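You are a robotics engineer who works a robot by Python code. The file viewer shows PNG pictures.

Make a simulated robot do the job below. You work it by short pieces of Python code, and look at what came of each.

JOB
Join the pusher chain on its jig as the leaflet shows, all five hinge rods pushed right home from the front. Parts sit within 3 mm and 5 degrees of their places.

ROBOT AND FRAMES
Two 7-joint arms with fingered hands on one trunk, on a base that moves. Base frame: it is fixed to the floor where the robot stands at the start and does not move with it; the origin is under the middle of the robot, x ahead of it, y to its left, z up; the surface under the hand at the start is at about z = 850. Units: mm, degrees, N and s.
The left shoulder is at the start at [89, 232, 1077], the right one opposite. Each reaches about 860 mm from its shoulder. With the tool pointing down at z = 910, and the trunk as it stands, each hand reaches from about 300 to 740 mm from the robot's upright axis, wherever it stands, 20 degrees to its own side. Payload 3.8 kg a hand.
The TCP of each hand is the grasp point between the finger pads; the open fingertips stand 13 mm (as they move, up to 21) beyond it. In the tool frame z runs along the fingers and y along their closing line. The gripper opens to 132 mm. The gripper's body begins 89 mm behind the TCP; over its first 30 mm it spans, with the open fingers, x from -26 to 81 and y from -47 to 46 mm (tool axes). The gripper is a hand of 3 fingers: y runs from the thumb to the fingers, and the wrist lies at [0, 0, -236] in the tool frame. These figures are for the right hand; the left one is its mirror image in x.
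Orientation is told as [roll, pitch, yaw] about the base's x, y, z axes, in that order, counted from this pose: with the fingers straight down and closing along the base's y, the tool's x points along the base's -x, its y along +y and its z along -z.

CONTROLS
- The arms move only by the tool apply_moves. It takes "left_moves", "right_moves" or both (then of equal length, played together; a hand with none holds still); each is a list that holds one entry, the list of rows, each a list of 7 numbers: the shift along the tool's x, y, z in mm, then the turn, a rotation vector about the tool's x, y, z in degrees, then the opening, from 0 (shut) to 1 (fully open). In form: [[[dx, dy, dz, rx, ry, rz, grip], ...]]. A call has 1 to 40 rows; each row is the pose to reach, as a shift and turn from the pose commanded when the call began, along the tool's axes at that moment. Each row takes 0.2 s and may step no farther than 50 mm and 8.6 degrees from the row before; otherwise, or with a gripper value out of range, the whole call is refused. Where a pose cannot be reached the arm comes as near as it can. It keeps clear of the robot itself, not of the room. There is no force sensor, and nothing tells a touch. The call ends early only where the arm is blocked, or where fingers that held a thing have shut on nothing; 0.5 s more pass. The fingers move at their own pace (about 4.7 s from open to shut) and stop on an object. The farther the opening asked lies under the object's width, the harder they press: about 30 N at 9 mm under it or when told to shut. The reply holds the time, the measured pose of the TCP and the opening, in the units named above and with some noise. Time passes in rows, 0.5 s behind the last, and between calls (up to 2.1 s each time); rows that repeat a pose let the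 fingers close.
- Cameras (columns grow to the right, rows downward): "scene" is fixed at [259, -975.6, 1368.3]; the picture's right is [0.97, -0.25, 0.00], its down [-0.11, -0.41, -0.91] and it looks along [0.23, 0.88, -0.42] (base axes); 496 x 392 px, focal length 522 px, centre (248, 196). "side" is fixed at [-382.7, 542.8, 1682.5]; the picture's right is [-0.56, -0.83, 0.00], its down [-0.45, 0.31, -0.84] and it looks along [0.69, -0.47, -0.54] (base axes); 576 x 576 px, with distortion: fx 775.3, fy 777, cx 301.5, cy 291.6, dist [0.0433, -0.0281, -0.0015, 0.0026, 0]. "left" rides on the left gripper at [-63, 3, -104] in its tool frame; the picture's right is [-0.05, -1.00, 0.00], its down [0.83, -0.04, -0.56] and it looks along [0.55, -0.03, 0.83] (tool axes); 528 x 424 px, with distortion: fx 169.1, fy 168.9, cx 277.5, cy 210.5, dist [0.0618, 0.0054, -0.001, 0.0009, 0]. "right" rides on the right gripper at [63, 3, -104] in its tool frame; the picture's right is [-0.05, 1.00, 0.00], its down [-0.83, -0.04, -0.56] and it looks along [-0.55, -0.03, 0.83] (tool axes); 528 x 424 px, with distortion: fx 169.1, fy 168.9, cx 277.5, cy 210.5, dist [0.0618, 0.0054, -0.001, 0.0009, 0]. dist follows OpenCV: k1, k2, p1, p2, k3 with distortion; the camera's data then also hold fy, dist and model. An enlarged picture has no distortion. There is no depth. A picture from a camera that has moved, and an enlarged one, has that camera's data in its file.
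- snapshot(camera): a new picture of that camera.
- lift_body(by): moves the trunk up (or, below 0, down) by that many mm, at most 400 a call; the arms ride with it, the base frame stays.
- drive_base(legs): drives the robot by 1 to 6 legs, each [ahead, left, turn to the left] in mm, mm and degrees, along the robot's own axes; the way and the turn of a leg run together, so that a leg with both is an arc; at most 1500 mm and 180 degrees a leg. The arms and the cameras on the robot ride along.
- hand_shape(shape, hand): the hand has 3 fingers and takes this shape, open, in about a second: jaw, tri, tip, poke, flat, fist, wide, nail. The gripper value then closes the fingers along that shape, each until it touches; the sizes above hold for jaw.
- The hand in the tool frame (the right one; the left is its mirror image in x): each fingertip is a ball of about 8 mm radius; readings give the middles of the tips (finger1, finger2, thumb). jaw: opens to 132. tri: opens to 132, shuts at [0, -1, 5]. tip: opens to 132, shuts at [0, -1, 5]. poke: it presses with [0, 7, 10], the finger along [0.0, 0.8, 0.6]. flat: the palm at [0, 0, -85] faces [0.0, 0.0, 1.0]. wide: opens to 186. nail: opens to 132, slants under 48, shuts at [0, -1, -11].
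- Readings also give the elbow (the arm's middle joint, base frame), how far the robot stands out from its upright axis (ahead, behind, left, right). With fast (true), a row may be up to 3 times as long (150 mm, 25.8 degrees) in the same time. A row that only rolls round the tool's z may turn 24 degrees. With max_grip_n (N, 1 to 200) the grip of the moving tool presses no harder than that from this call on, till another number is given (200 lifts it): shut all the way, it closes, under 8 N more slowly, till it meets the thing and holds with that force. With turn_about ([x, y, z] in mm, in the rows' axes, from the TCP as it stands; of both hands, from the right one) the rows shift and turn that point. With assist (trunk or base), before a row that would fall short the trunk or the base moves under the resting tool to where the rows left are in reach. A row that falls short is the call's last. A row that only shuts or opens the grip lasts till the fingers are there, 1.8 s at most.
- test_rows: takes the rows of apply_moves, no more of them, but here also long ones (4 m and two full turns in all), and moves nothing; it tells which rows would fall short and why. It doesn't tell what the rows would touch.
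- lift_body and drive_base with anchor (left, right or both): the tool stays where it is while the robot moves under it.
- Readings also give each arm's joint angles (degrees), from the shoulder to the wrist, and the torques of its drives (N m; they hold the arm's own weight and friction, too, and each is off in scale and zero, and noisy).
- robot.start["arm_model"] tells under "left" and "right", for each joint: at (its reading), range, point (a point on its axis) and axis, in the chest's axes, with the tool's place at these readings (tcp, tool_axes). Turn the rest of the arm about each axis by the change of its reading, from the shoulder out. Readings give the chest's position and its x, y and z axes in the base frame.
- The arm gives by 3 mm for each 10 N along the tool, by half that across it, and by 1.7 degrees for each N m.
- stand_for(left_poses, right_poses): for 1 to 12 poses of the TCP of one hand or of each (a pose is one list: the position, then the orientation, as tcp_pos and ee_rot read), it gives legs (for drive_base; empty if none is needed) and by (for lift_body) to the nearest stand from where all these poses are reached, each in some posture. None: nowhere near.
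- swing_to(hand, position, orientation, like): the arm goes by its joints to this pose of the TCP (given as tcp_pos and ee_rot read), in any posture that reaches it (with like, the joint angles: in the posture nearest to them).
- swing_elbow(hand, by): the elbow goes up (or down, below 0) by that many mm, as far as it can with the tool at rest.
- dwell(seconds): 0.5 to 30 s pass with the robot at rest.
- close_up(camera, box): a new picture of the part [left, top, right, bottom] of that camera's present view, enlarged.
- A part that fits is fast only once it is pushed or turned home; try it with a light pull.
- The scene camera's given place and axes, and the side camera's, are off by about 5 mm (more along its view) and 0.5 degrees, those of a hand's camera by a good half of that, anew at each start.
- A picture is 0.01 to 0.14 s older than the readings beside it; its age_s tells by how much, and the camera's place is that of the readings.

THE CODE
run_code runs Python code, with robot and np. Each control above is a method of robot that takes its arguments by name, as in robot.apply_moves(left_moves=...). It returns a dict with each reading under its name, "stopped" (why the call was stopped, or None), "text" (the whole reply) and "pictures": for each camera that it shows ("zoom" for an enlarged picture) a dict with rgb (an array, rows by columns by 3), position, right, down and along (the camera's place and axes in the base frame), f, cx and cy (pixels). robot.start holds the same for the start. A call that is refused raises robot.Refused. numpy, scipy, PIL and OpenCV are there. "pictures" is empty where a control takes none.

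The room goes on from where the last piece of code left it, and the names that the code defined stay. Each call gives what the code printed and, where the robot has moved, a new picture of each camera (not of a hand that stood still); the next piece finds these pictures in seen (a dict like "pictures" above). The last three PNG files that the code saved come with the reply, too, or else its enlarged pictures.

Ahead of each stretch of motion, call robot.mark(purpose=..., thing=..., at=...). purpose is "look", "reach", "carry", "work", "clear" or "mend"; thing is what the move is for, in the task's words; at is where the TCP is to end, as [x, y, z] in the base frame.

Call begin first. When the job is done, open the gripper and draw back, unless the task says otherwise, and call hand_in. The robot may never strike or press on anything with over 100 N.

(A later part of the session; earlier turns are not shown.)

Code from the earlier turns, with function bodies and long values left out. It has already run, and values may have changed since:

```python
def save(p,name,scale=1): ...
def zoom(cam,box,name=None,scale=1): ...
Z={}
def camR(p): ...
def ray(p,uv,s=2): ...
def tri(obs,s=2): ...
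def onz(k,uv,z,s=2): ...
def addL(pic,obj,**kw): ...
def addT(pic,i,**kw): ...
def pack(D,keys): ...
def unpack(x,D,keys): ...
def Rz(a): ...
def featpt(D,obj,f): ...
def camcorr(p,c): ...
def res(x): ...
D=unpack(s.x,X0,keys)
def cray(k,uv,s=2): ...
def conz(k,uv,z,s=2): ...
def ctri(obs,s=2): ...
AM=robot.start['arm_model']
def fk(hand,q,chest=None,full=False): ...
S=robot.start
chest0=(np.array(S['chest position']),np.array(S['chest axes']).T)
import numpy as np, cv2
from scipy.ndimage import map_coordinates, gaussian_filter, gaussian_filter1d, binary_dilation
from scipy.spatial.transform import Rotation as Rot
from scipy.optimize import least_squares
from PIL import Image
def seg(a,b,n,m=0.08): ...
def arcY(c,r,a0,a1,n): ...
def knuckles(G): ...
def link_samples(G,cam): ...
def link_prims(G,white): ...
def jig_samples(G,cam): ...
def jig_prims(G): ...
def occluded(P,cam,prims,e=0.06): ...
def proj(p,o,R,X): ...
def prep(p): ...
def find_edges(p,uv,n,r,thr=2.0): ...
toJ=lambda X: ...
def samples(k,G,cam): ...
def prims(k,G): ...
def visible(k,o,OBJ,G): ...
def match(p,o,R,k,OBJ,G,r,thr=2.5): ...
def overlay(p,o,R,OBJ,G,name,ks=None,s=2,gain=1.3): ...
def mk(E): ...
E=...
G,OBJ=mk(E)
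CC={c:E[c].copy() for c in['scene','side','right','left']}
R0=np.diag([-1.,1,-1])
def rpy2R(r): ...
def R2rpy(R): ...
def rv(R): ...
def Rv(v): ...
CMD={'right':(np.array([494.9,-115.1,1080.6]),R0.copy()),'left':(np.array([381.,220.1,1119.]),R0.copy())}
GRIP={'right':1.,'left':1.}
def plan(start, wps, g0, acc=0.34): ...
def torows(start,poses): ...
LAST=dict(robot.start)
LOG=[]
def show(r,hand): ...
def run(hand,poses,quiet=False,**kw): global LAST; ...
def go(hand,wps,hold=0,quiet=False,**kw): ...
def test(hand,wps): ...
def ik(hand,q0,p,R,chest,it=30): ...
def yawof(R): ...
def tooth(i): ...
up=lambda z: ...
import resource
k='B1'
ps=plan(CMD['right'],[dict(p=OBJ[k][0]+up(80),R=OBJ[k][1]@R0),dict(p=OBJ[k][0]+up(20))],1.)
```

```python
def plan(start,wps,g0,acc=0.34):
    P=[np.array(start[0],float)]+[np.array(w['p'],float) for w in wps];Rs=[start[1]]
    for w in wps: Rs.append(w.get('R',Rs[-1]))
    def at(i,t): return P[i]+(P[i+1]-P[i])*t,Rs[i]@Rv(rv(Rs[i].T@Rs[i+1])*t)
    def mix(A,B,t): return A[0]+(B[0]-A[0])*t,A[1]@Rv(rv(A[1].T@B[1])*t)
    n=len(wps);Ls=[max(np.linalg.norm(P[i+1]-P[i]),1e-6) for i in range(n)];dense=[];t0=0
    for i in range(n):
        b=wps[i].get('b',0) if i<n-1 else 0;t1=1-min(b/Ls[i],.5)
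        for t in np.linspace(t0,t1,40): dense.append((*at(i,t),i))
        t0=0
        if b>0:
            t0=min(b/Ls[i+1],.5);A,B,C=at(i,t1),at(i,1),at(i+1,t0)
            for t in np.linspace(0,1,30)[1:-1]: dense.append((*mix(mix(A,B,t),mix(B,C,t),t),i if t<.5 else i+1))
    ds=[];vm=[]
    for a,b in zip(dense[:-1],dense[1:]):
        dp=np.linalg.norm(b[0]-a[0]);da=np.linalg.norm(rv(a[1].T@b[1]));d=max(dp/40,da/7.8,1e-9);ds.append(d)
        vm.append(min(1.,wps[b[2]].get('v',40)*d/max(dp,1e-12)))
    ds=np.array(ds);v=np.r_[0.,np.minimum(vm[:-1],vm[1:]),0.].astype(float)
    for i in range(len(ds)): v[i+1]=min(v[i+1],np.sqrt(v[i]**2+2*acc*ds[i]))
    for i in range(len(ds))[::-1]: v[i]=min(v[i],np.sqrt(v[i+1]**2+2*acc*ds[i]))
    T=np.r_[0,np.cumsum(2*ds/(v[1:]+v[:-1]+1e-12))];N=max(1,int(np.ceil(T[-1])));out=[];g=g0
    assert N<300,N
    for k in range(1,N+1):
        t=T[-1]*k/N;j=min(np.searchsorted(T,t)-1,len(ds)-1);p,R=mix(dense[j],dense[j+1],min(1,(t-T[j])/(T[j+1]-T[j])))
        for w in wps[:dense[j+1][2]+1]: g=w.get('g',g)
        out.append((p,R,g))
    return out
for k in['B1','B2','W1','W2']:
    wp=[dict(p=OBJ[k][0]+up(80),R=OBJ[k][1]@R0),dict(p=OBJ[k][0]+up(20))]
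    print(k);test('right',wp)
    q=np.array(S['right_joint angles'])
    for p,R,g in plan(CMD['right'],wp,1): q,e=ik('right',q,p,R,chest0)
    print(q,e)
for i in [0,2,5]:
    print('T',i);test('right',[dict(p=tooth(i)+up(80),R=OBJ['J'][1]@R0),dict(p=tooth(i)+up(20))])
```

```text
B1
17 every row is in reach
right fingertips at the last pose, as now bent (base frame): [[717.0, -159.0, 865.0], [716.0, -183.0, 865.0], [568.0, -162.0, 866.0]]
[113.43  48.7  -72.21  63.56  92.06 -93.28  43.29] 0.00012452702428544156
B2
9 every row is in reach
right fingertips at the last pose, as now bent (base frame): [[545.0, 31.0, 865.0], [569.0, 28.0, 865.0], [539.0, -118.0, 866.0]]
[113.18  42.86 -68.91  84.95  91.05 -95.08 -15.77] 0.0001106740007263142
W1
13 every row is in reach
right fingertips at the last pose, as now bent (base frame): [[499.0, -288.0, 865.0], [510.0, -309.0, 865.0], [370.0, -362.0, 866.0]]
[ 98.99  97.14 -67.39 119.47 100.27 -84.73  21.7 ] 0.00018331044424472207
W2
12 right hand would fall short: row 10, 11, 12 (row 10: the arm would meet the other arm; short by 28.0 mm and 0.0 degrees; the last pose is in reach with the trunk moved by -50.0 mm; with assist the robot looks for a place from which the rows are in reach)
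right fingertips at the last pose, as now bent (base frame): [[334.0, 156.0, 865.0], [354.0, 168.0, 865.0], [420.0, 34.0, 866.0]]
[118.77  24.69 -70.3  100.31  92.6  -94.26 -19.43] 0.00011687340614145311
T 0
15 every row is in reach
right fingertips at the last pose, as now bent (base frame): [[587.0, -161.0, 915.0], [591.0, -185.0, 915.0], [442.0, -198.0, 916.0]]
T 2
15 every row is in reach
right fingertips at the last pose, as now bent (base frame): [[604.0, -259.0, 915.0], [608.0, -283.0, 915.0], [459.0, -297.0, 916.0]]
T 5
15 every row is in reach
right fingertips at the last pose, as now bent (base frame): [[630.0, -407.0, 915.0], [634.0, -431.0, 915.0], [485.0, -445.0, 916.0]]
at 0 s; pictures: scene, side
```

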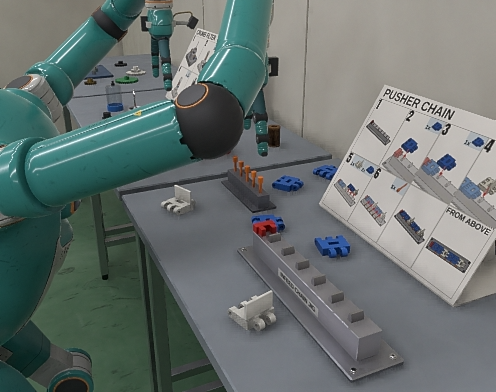

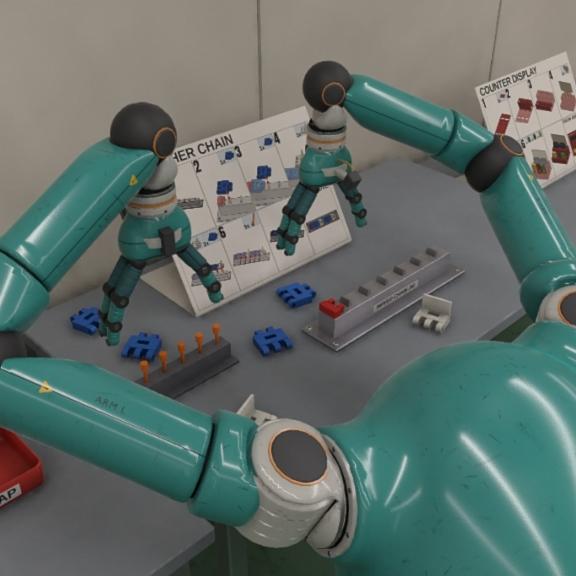

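```python
k='B1'
robot.mark(purpose='reach',thing='first blue link',at=(OBJ[k][0]+up(22)).tolist())
r=go('right',[dict(p=OBJ[k][0]+up(110),R=OBJ[k][1]@R0,g=70/132,b=60),dict(p=OBJ[k][0]+up(52),v=20)])
```

```text
t 3.8 stopped None
 cmd [ 643.59 -166.84  902.44] [  0.     0.   -93.18]
  tcp_pos [642.8, -167.3, 901.3]
  ee_rot [-0.1, -0.1, -93.3]
  opening 71.5
  fingertips [[11.1, 43.2, 4.6], [-12.3, 42.6, 4.9], [0.6, -45.8, 4.9]]
  joint angles [122.1, 50.1, -84.1, 62.7, 102.0, -90.5, 42.4]
  joint torques [19.16, 2.63, 5.85, -1.67, -0.02, 0.11, -0.21]
  elbow [395.8, -332.0, 1131.1]
  chest [43.7, 0.5, 1063.1] base [1.8, 2.4, -0.2]
  !! right joints allow a turn about the tool's z of [130.0, -210.0]
at 4 s; pictures: scene, right, side
```

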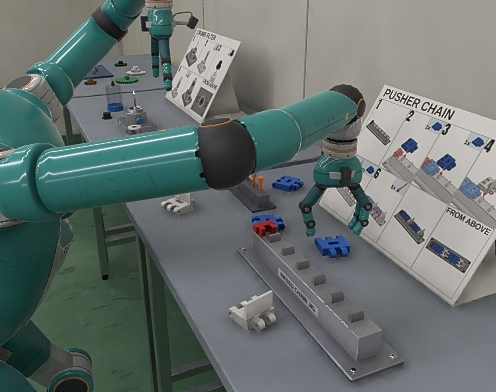

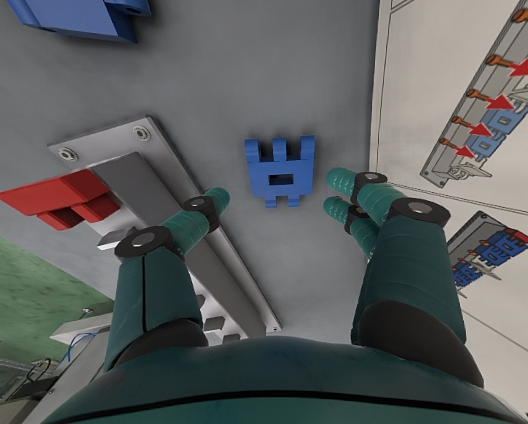

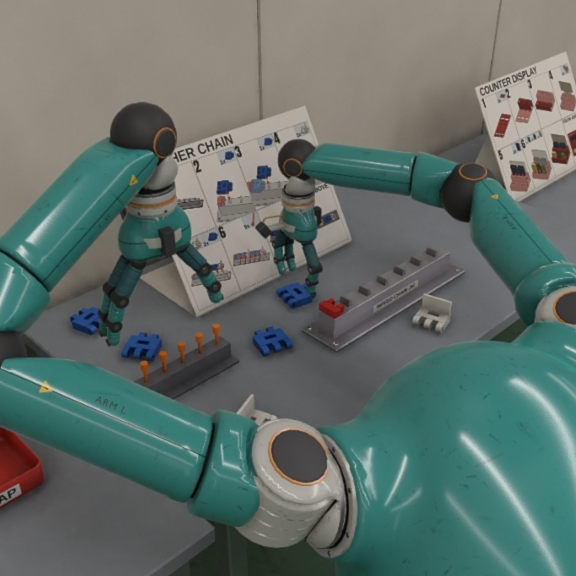

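```python
FULL={c:robot.start['pictures'][c] for c in['scene','side','right','left']}
def fullproj(p,o,R,X):
    q=(np.atleast_2d(X)-o)@R;K=np.array([[p['f'],0,p['cx']],[0,p.get('fy',p['f']),p['cy']],[0,0,1.]])
    return cv2.projectPoints(q.astype(float),np.zeros(3),np.zeros(3),K,np.array(p.get('dist',np.zeros(5)),float))[0][:,0]
def zoom_at(cam,X,span,name=None,pose=None):
    p=FULL[cam] if cam in('scene','side') else (LAST['pictures'].get(cam) or robot.snapshot(camera=cam)['pictures'][cam])
    o,R=pose or camcorr(p,CC[cam]);X=np.array(X,float)
    d=X-o;d/=np.linalg.norm(d);a=np.cross(d,R[:,1]);a/=np.linalg.norm(a);b=np.cross(d,a)
    uv=fullproj(p,o,R,[X+a*span/2,X-a*span/2,X+b*span*.4,X-b*span*.4]);h,w=p['rgb'].shape[:2]
    lo=np.clip(uv.min(0),0,[w-12,h-12]);hi=np.clip(uv.max(0),lo+10,[w,h])
    z=zoom(cam,[float(v) for v in(*lo,*hi)],name,2);z['cam']=cam;return z
def fit_rigid(views,ks,O,move,rs=(8,4,2,1.5),prior=(5,3),about=None,verbose=True):
    # views: list of (pic,o,R). move='cam': all view poses move together; else object key moves
    O=dict(O);views=list(views)
    c=about if about is not None else (views[0][1] if move=='cam' else O[move][0]);x=np.zeros(6);O0=dict(O);V0=list(views)
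    def app(x,t,R): Rd=Rv(x[3:]);return c+Rd@(t-c)+x[:3],Rd@R
    pr=np.r_[np.broadcast_to(prior[0],3),np.broadcast_to(prior[1],3)].astype(float)
    for r in rs:
        M=[]
        for i,(p,o,R) in enumerate(views):
            for k in ks:
                idx,e,n,w=match(p,o,R,k,O,G,r)
                if len(idx)>5: M.append((i,k,samples(k,G,O[k][1].T@(o-O[k][0]))[idx,:3],e,n,w))
        def f(x):
            rr=[]
            for i,k,S_,e,n,w in M:
                p,o,R=V0[i];t,Ro=O0[k]
                if move=='cam': o,R=app(x,o,R)
                elif k==move: t,Ro=app(x,t,Ro)
                rr.append(((proj(p,o,R,S_@Ro.T+t)-e)*n).sum(1)*w/.4)
            return np.concatenate(rr+[x/pr])
        s=least_squares(f,x,loss='cauchy',f_scale=max(1,r/2));x=s.x
        if move=='cam': views=[(p,*app(x,o,R)) for p,o,R in V0]
        else: O[move]=app(x,*O0[move])
    sd=np.sqrt(np.diag(np.linalg.inv(s.jac.T@s.jac)))
    if verbose: print(' fit',move,ks,'n',len(s.fun)-6,'med %.2f'%(np.median(abs(s.fun))*.4),'dx',x,'sd',sd)
    return views[0][1:] if move=='cam' else O[move]
def avgcam(ps):
    return np.mean([p['position'] for p in ps],0),Rot.from_matrix([camR(p) for p in ps]).mean().as_matrix()
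zs=[zoom_at('right',OBJ['B1'][0]+up(8),95),zoom_at('right',tooth(0),110),zoom_at('right',tooth(3),120),zoom_at('right',OBJ['B2'][0]+up(8),70)]
for z in zs: print(z['position'],z['along'],z['f'])
o,R=camcorr(zs[0],CC['right'])
o,R=fit_rigid([(z,o,R) for z in zs],['B1','B2','J'],OBJ,'cam',rs=(12,6,3,2,1.5))
for n,z in zip('abc',zs): overlay(z,o,R,OBJ,G,n+'.png')
on,Rn=avgcam(zs);print('implied corr',Rn.T@(o-on),rv(Rn.T@R),CC['right'])
```

```text
[ 650.2 -103.1 1002.7] [-0.06 -0.55 -0.83] 867.4
[ 650.2 -103.1 1002.7] [-0.06 -0.55 -0.83] 541.1
[ 650.2 -103.1 1002.7] [-0.06 -0.55 -0.83] 809.5
[ 650.2 -103.1 1002.7] [-0.06 -0.55 -0.83] 755.1
 fit cam ['B1', 'B2', 'J'] n 229 med 0.56 dx [ 2.96  0.21 -4.36 -0.95  1.86 -0.5 ] sd [0.27 0.11 0.15 0.02 0.09 0.03]
implied corr [ 4.61 -1.92  0.9 ] [-1.29 -2.17 -0.68] [ 1.68  0.94 -2.43 -0.15 -0.44 -0.13]
at 4 s; pictures: a.png, b.png, c.png
```

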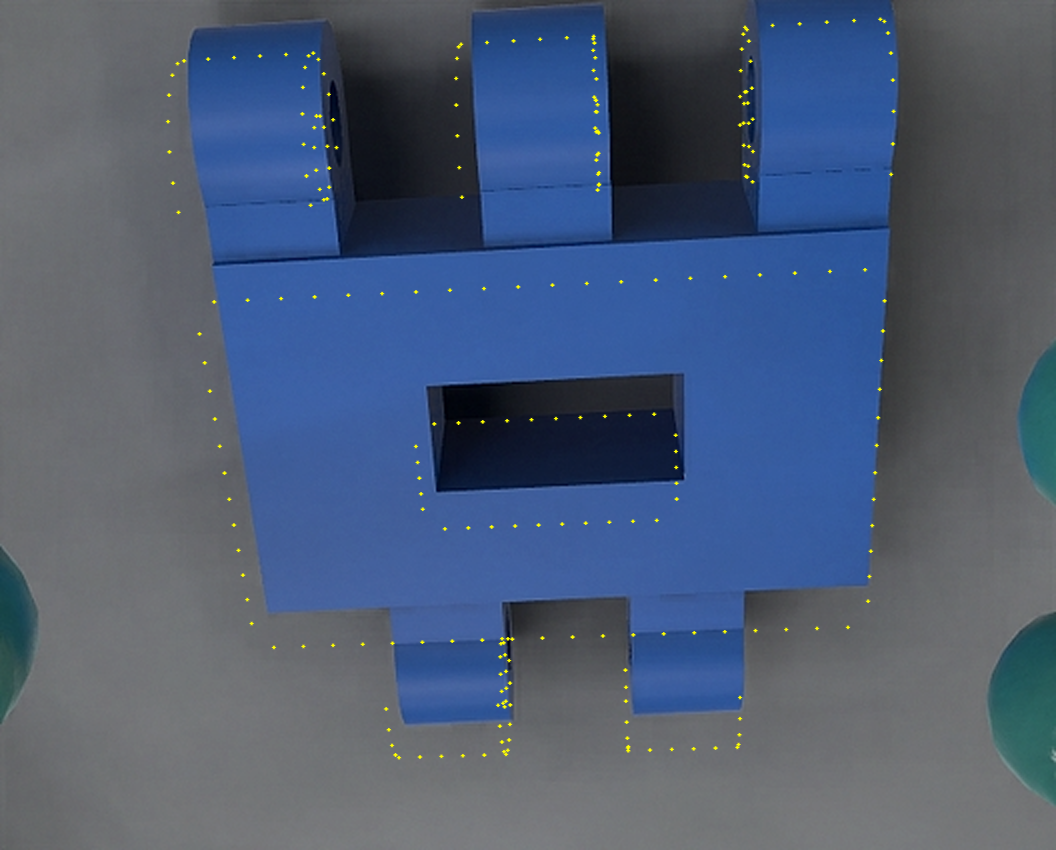

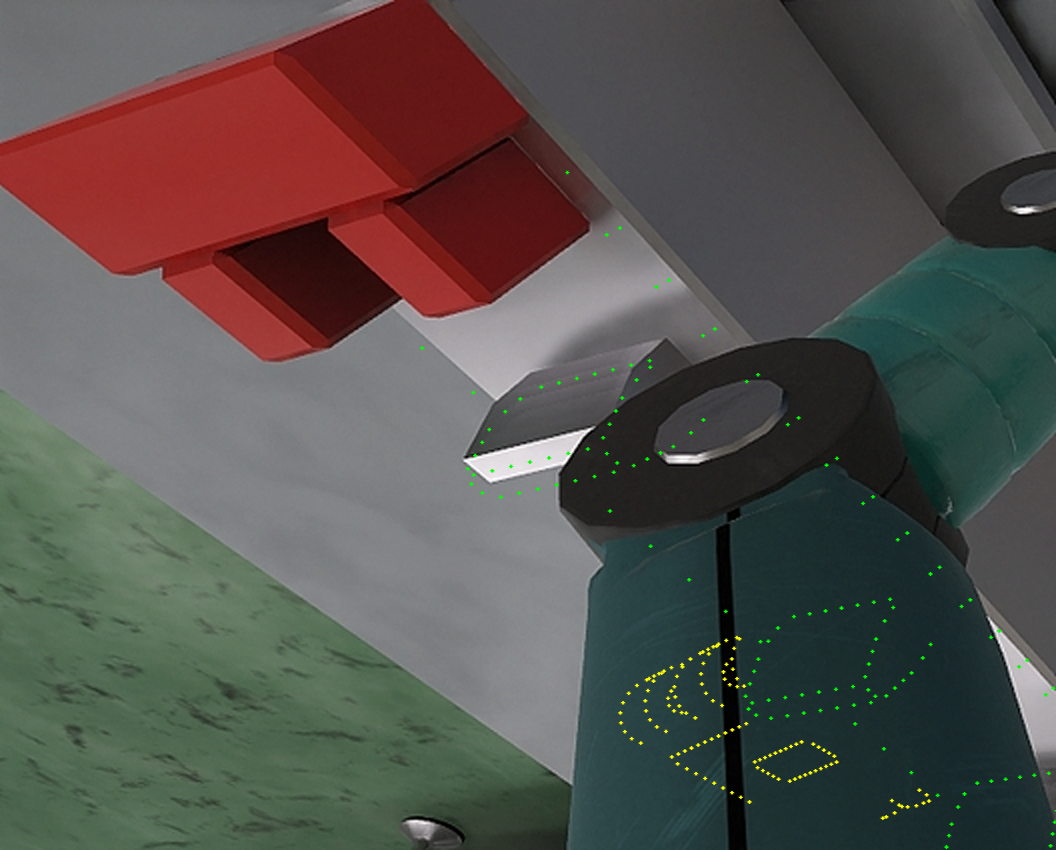

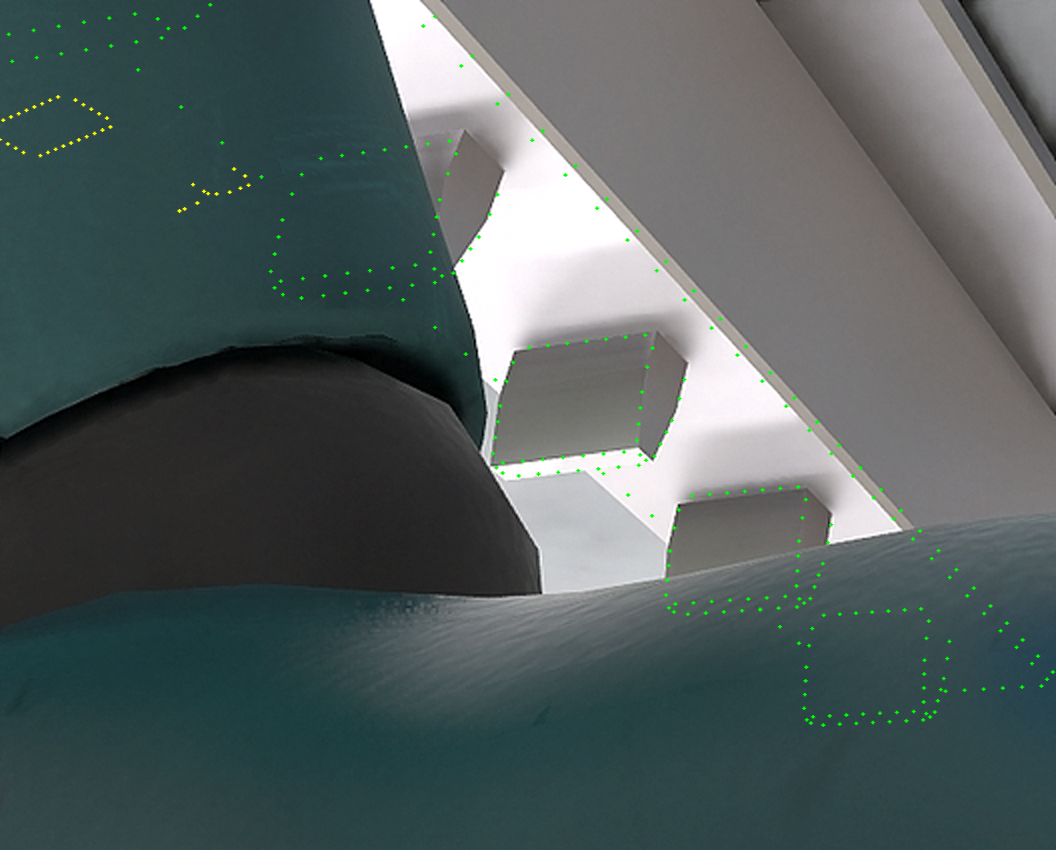

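```python
def coarse(p,o,R,k,O,rng=8.,step=None,dz=(0,)):
    # returns the world shift of object k that best matches the picture
    im=gaussian_filter(np.asarray(p['rgb']).astype(np.float32),(1.5,1.5,0));gy,gx=np.gradient(im,axis=(0,1));prep(p);h,w=im.shape[:2]
    gx[p['teal']]=0;gy[p['teal']]=0
    X,T,v=visible(k,o,O,G);v&=((X-o)@R)[:,2]>10;uv=proj(p,o,R,X);v&=(uv[:,0]>0)&(uv[:,0]<w)&(uv[:,1]>0)&(uv[:,1]<h)
    X,T=X[v],T[v];uv=uv[v];t=proj(p,o,R,X+T*.1)-uv;t/=np.linalg.norm(t,axis=1)[:,None]+1e-12;n=np.c_[-t[:,1],t[:,0]]
    d=X.mean(0)-o;step=step or 1.3*(d@R[:,2])/p['f'];d/=np.linalg.norm(d);a=np.cross(d,R[:,1]);a/=np.linalg.norm(a);b=np.cross(d,a);best=(-1,None)
    for z in dz:
      for i in np.arange(-rng,rng+1e-6,step):
        for j in np.arange(-rng,rng+1e-6,step):
            sh=a*i+b*j+d*z;u=proj(p,o,R,X+sh).astype(int);ok=(u[:,0]>=0)&(u[:,0]<w)&(u[:,1]>=0)&(u[:,1]<h);u=u[ok]
            g=np.linalg.norm(gx[u[:,1],u[:,0]]*n[ok,:1]+gy[u[:,1],u[:,0]]*n[ok,1:],axis=1);sc=np.minimum(g,10).sum()
            if sc>best[0]: best=(sc,sh)
    return best[1]
o,R=camcorr(zs[0],CC['right'])
sh=coarse(zs[0],o,R,'B1',OBJ,dz=(-3,0,3));print(sh)
o,R=fit_rigid([(zs[0],o-sh,R)],['B1'],OBJ,'cam',rs=(6,3,2),prior=(5,.2))
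o,R=fit_rigid([(z,o,R) for z in zs],['B1','B2','J'],OBJ,'cam',rs=(5,3,2,1.5))
for n,z in zip('abc',zs): overlay(z,o,R,OBJ,G,n+'.png')
on,Rn=avgcam(zs);print('implied corr',Rn.T@(o-on),rv(Rn.T@R),CC['right'])
print(LAST['pictures']['right']['position'],LAST['pictures']['right']['age_s'],zs[0]['age_s'])
```

```text
[ 3.11  3.25 -1.51]
 fit cam ['B1'] n 238 med 0.12 dx [ 0.17  0.39 -0.27 -0.23 -0.   -0.1 ] sd [0.18 0.16 0.09 0.06 0.07 0.02]
 fit cam ['B1', 'B2', 'J'] n 509 med 0.13 dx [-0.14 -0.28  0.17  0.11 -0.05  0.01] sd [0.05 0.02 0.03 0.01 0.02 0.01]
implied corr [-1.05  4.6  -1.69] [-0.26 -0.44 -0.02] [ 1.68  0.94 -2.43 -0.15 -0.44 -0.13]
Traceback (most recent call last):
  File "code22", line 22, in <module>
    print(LAST['pictures']['right']['position'],LAST['pictures']['right']['age_s'],zs[0]['age_s'])
          ~~~~~~~~~~~~~~~~^^^^^^^^^
KeyError: 'right'
at 4 s; pictures: a.png, b.png, c.png
```

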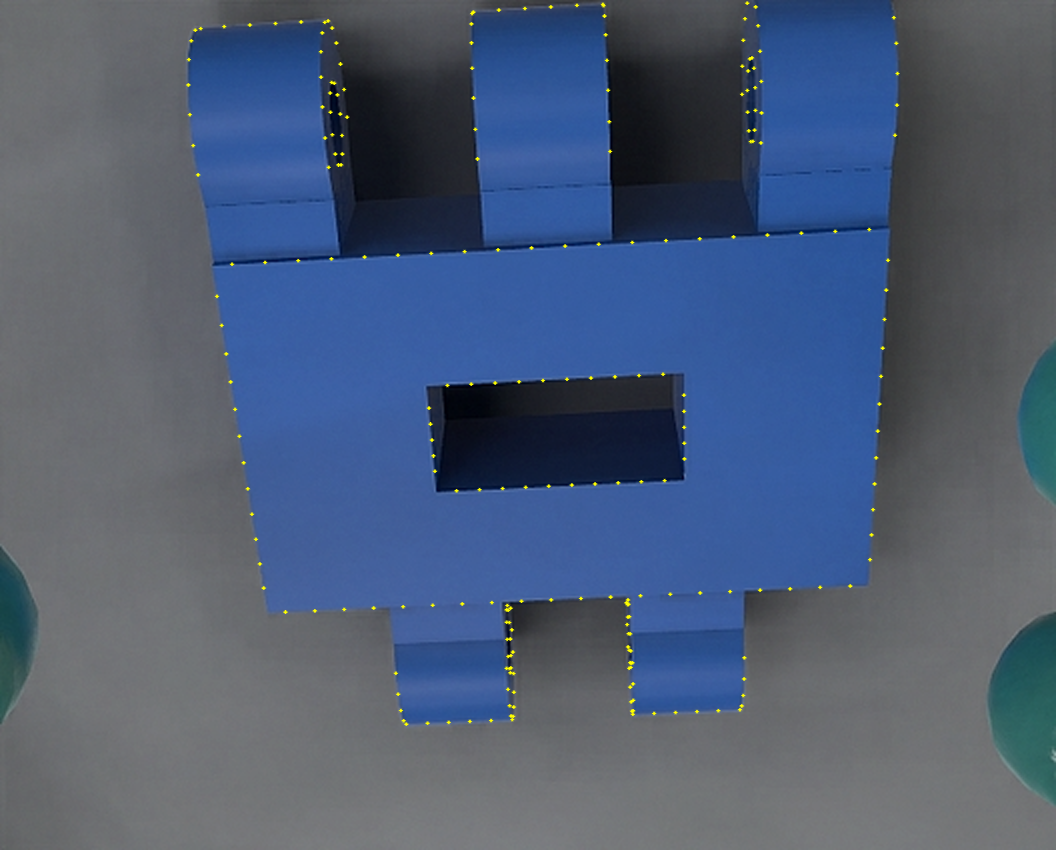

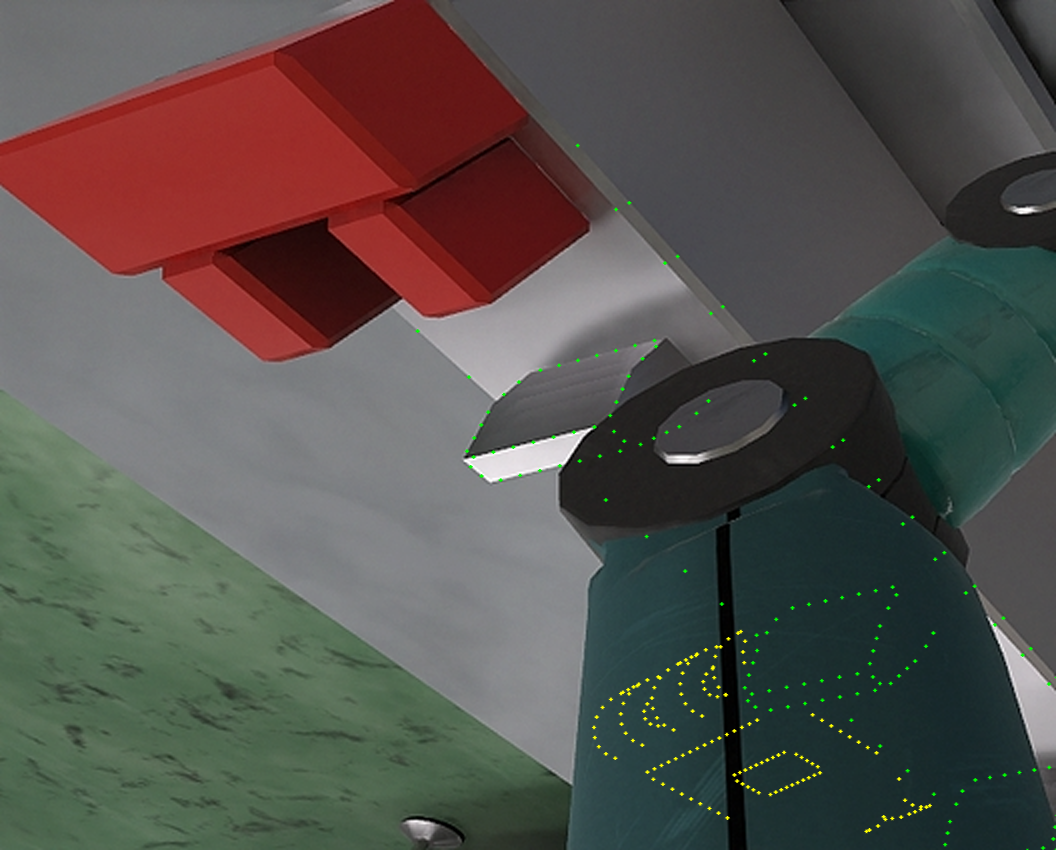

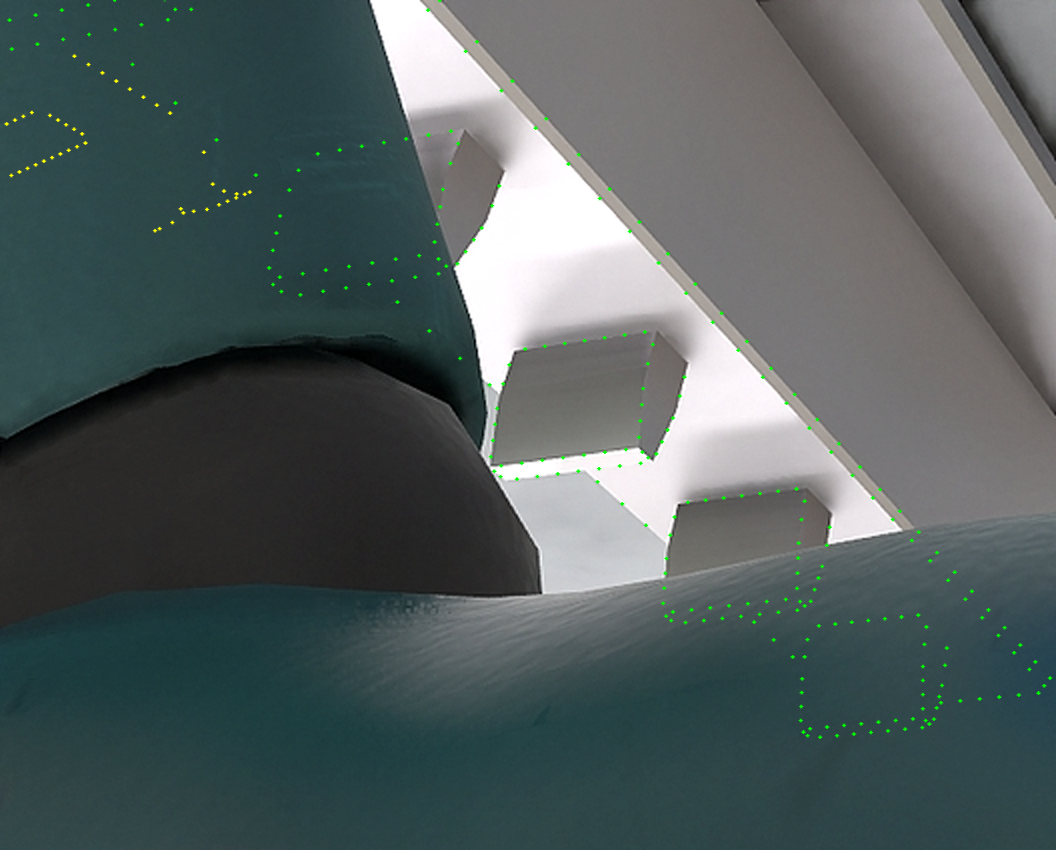

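```python
ST=[dict(nom=(np.array(Z['right_j1']['position']),camR(Z['right_j1'])),fit=camcorr(Z['right_j1'],CC['right']),tcp=(np.array(S['right_tcp_pos']),rpy2R(S['right_ee_rot'])),cmd=(np.array([494.9,-115.1,1080.6]),R0)),
    dict(nom=(on,Rn),fit=(o,R),tcp=(np.array(LAST['right_tcp_pos']),rpy2R(LAST['right_ee_rot'])),cmd=CMD['right'])]
for st in ST: print(st['tcp'][1].T@(st['nom'][0]-st['tcp'][0]),rv(st['tcp'][1].T@st['nom'][1]))
def handeye(ST):
    def f(x):
        rr=[]
        for st in ST:
            on,Rn=st['nom'];o1=on+Rn@x[:3];R1=Rn@Rv(x[3:6]);Rw=Rv(x[9:]);c=np.array([550,-150,900.])
            o2=c+Rw@(st['fit'][0]-c)+x[6:9];R2=Rw@st['fit'][1]
            rr+=[(o1-o2)/.3,rv(R1.T@R2)/.08]
        return np.concatenate(rr+[x[:6]/[2,2,3,.3,.3,.3],x[6:9]/3,x[9:]/[.05,.05,.3]])
    s=least_squares(f,np.zeros(12));print(s.fun[:-12].reshape(-1,6)*[.3,.3,.3,.08,.08,.08]);return s.x
he=handeye(ST);print(he)
tcp=np.array(LAST['right_tcp_pos']);Rt=rpy2R(LAST['right_ee_rot'])
def draw_balls(z,o,R,Xs,rad,name):
    im=cv2.resize(np.clip(np.asarray(z['rgb'])*1.4,0,255).astype(np.uint8),None,fx=2,fy=2,interpolation=cv2.INTER_CUBIC)
    for X in Xs:
        d=(X-o)/np.linalg.norm(X-o);a=np.cross(d,R[:,1]);a/=np.linalg.norm(a);b=np.cross(d,a)
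        for u in proj(z,o,R,[X+rad*(a*np.cos(t)+b*np.sin(t)) for t in np.linspace(0,6.28,40)]+[X]): cv2.circle(im,(int(u[0]*2),int(u[1]*2)),1,(255,255,0),-1)
    Image.fromarray(im).save(name)
tips=[tcp+Rt@np.array(t)-he[6:9] for t in LAST['right_fingertips']]
for n,c in zip('ab',['scene','side']):
    z=zoom_at(c,tcp-up(10),150);draw_balls(z,*camcorr(z,CC[c]),tips,8,n+'.png')
z=zoom_at('right',tcp-up(5),130);draw_balls(z,o,R,tips,8,'c.png')
```

```text
[  63.51    2.81 -103.21] [-26.01 -27.16  90.07]
[  64.34    3.51 -101.52] [-25.71 -27.22  90.03]
[[ 0.01 -0.05  0.63  0.06  0.02 -0.04]
 [ 0.02  0.05 -0.65 -0.07 -0.04  0.03]]
[ 1.45  2.24  0.47 -0.17 -0.33 -0.22  2.6   0.19 -2.41  0.03  0.04  0.17]
at 4 s; pictures: a.png, b.png, c.png
```

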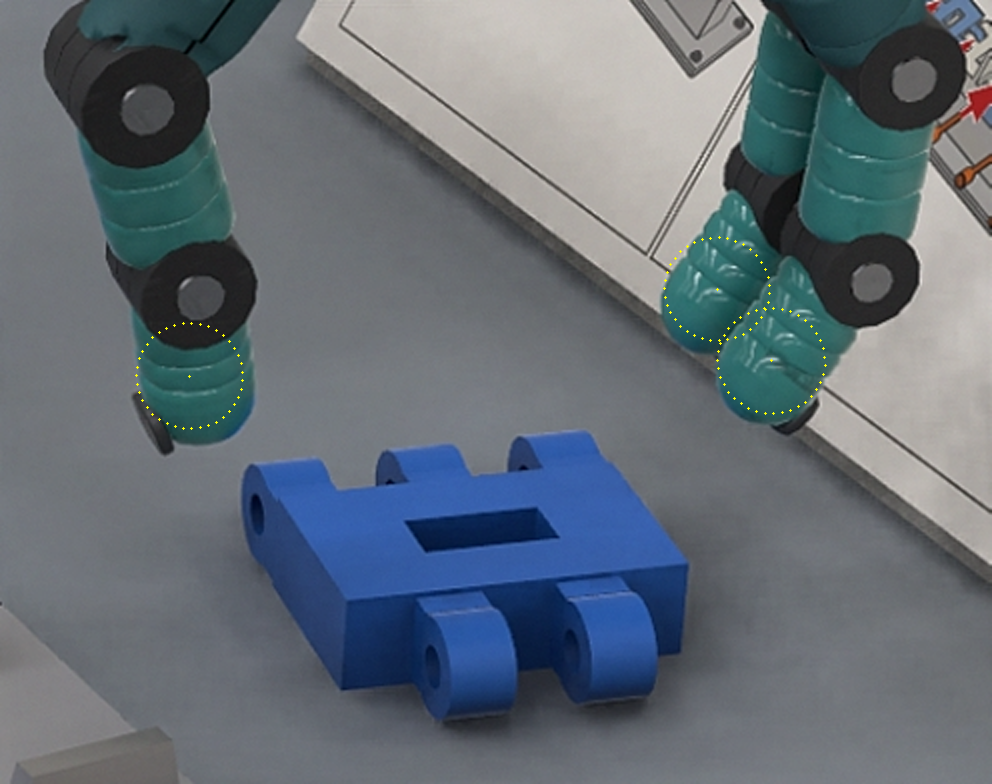

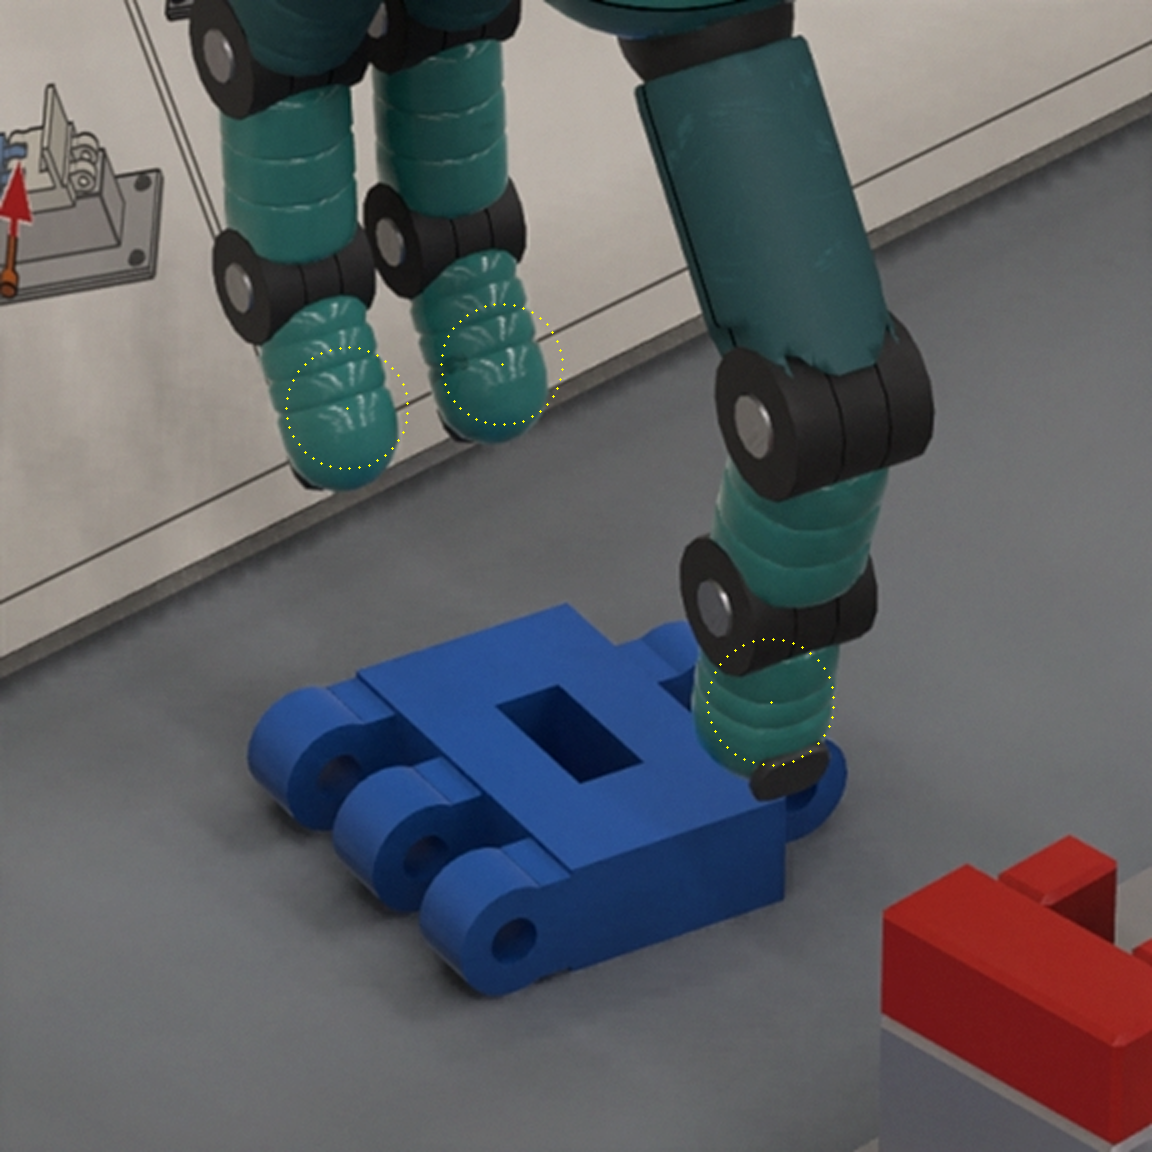

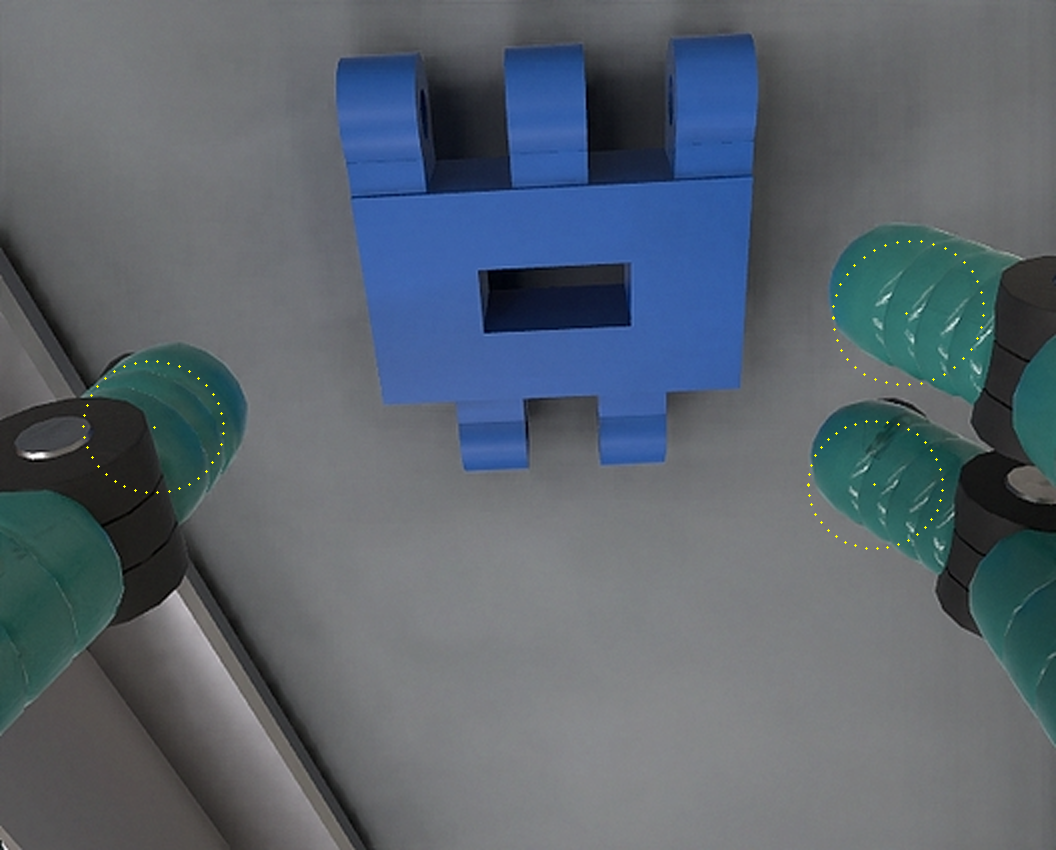

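```python
Z['scene_h1']=zoom_at('scene',tcp-up(10),150);Z['side_h1']=zoom_at('side',tcp-up(10),150);zh=z
def tri2(obs,s=2):
    A=np.zeros((3,3));b=np.zeros(3);rs=[]
    for p,o,R,uv in obs:
        d=R@np.array([(uv[0]/s-p['cx'])/p['f'],(uv[1]/s-p['cy'])/p['f'],1.]);d/=np.linalg.norm(d);P=np.eye(3)-np.outer(d,d);A+=P;b+=P@o;rs.append((o,P))
    X=np.linalg.solve(A,b);return X,[round(float(np.linalg.norm(P@(X-o))),2) for o,P in rs]
CAM={c:camcorr(FULL[c],CC[c]) for c in['scene','side']}
TP=[]
for a,b,c in[((714,300),(342,432),(902,294)),((768,371),(491,386),(876,464)),((198,387),(760,712),(174,416))]:
    X,e=tri2([(Z['scene_h1'],*CAM['scene'],a),(Z['side_h1'],*CAM['side'],b),(zh,o,R,c)]);TP.append(X)
    print(X,e,CMD['right'][1].T@(X-CMD['right'][0]))
for st in ST: print('cam in cmd frame',st['cmd'][1].T@(st['fit'][0]-st['cmd'][0]),rv(st['cmd'][1].T@st['fit'][1]), 'nom',st['cmd'][1].T@(st['nom'][0]-st['cmd'][0]))
```

```text
[ 684.03 -157.76  896.18] [0.38, 0.47, 0.11] [11.31 39.87  6.27]
[ 682.55 -180.71  896.04] [0.16, 0.29, 0.32] [-11.69  39.67   6.4 ]
[ 596.21 -163.95  896.64] [0.12, 0.13, 0.16] [  0.26 -47.46   5.8 ]
cam in cmd frame [  63.98    4.81 -105.74] [-25.65 -27.74  90.11] nom [  63.5    3.1 -103.2]
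cam in cmd frame [  61.18    1.88 -104.21] [-25.55 -27.96  90.16] nom [  64.01    3.07 -100.26]
at 4 s; pictures: 063_zoom.png, 064_zoom.png
```

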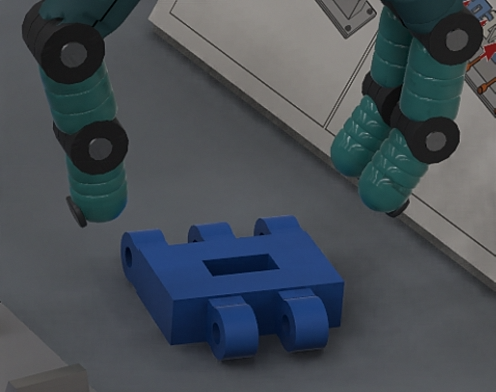

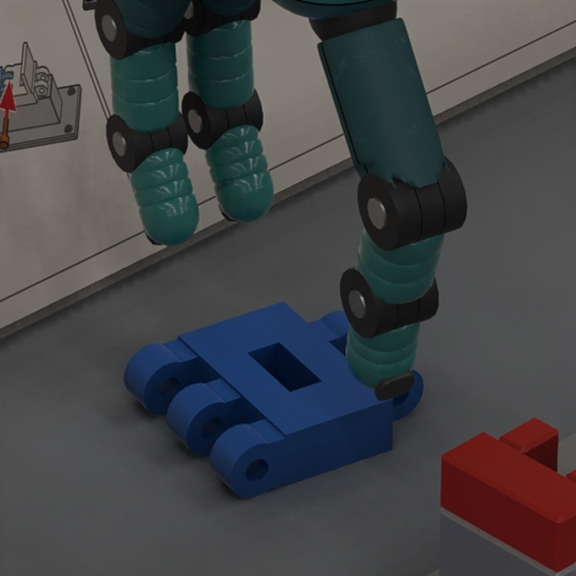

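```python
XC=(np.array([61.2,4.4,-105.6]),Rv([-25.6,-27.85,90.13]))   # camera in tool frame
OFF=np.array([-2.5,0.1,-1.4]);ROFF=np.eye(3)   # actual(model) = cmd + OFF ; R = ROFF@Rcmd
def tcp_pred(): return CMD['right'][0]+OFF,ROFF@CMD['right'][1]
def cam_of(T): return T[0]+T[1]@XC[0],T[1]@XC[1]
def tcp_of(C): R=C[1]@XC[1].T;return C[0]-R@XC[0],R
def W(p,R=None,**kw):
    d=dict(p=np.array(p)-OFF,**kw)
    if R is not None: d['R']=ROFF.T@R
    return d
def grasp_pose(k): t,R=OBJ[k];return t+R@np.array([0,0.7,16.4]),R@R0
gp,gR=grasp_pose('B1')
robot.mark(purpose='reach',thing='first blue link',at=gp.tolist())
ps=plan(CMD['right'],[W(gp,gR,v=12)],GRIP['right'])
ps+=[(ps[-1][0],ps[-1][1],0.)]*2
r=run('right',ps,max_grip_n=15)
```

```text
t 6.5 stopped None
 cmd [ 646.79 -166.98  868.24] [  0.     0.   -93.18]
  tcp_pos [647.2, -166.6, 866.8]
  ee_rot [-0.1, -0.1, -93.3]
  opening 49.7
  fingertips [[11.8, 31.7, 5.1], [-11.4, 32.3, 5.1], [-0.3, -35.0, 4.1]]
  joint angles [118.8, 49.0, -84.1, 62.1, 100.3, -87.5, 42.0]
  joint torques [19.52, 3.19, 5.86, -1.44, 0.02, 0.04, -0.18]
  elbow [397.4, -330.7, 1111.3]
  chest [43.7, 0.5, 1063.1] base [1.8, 2.4, -0.2]
  !! right joints allow a turn about the tool's z of [130.0, -210.0]
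at 7 s; pictures: scene, right, side
```

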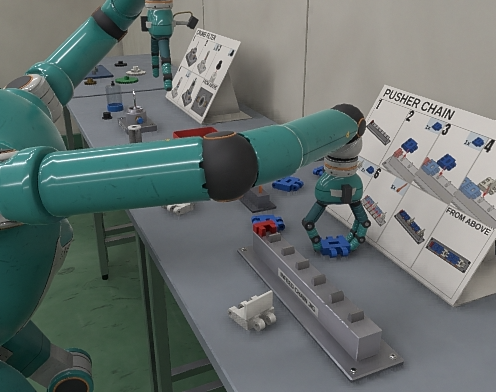

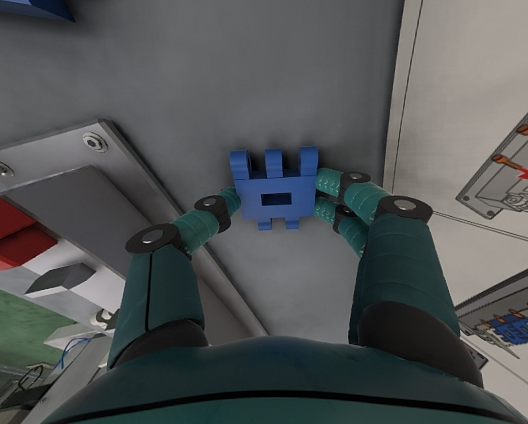

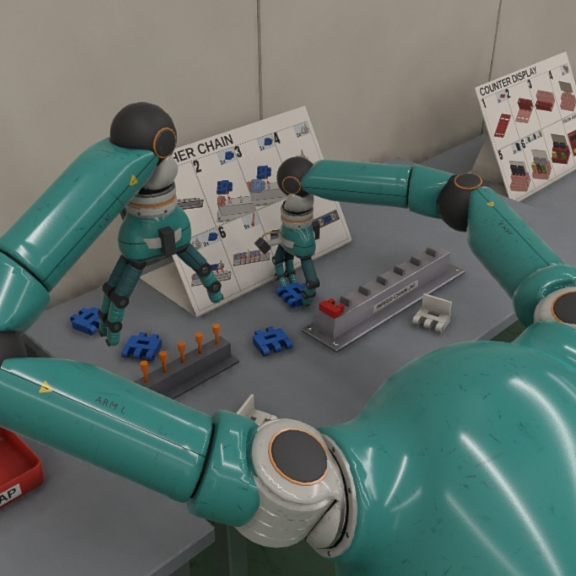

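```python
o,R=cam_of(tcp_pred())
z1=zoom_at('right',OBJ['B1'][0]+up(8),110,pose=(o,R));z2=zoom_at('scene',OBJ['B1'][0]+up(8),150);z3=zoom_at('side',OBJ['B1'][0]+up(8),180)
O=dict(OBJ)
O['B1']=fit_rigid([(z2,*CAM['scene']),(z3,*CAM['side'])],['B1'],O,'B1',rs=(5,3,2,1.5))
overlay(z2,*CAM['scene'],O,G,'b.png')
O['B1']=fit_rigid([(z1,o,R)],['B1'],O,'B1')
overlay(z1,o,R,O,G,'a.png')
```

```text
fit B1 ['B1'] n 392 med 0.10 dx [ 0.85 -0.14  0.55 -0.15  0.66  0.05] sd [0.02 0.02 0.01 0.05 0.05 0.03]
 fit B1 ['B1'] n 232 med 0.11 dx [-1.12  0.21 -0.36  0.15 -0.04  0.03] sd [0.02 0.03 0.04 0.06 0.08 0.02]
at 7 s; pictures: b.png, a.png
```

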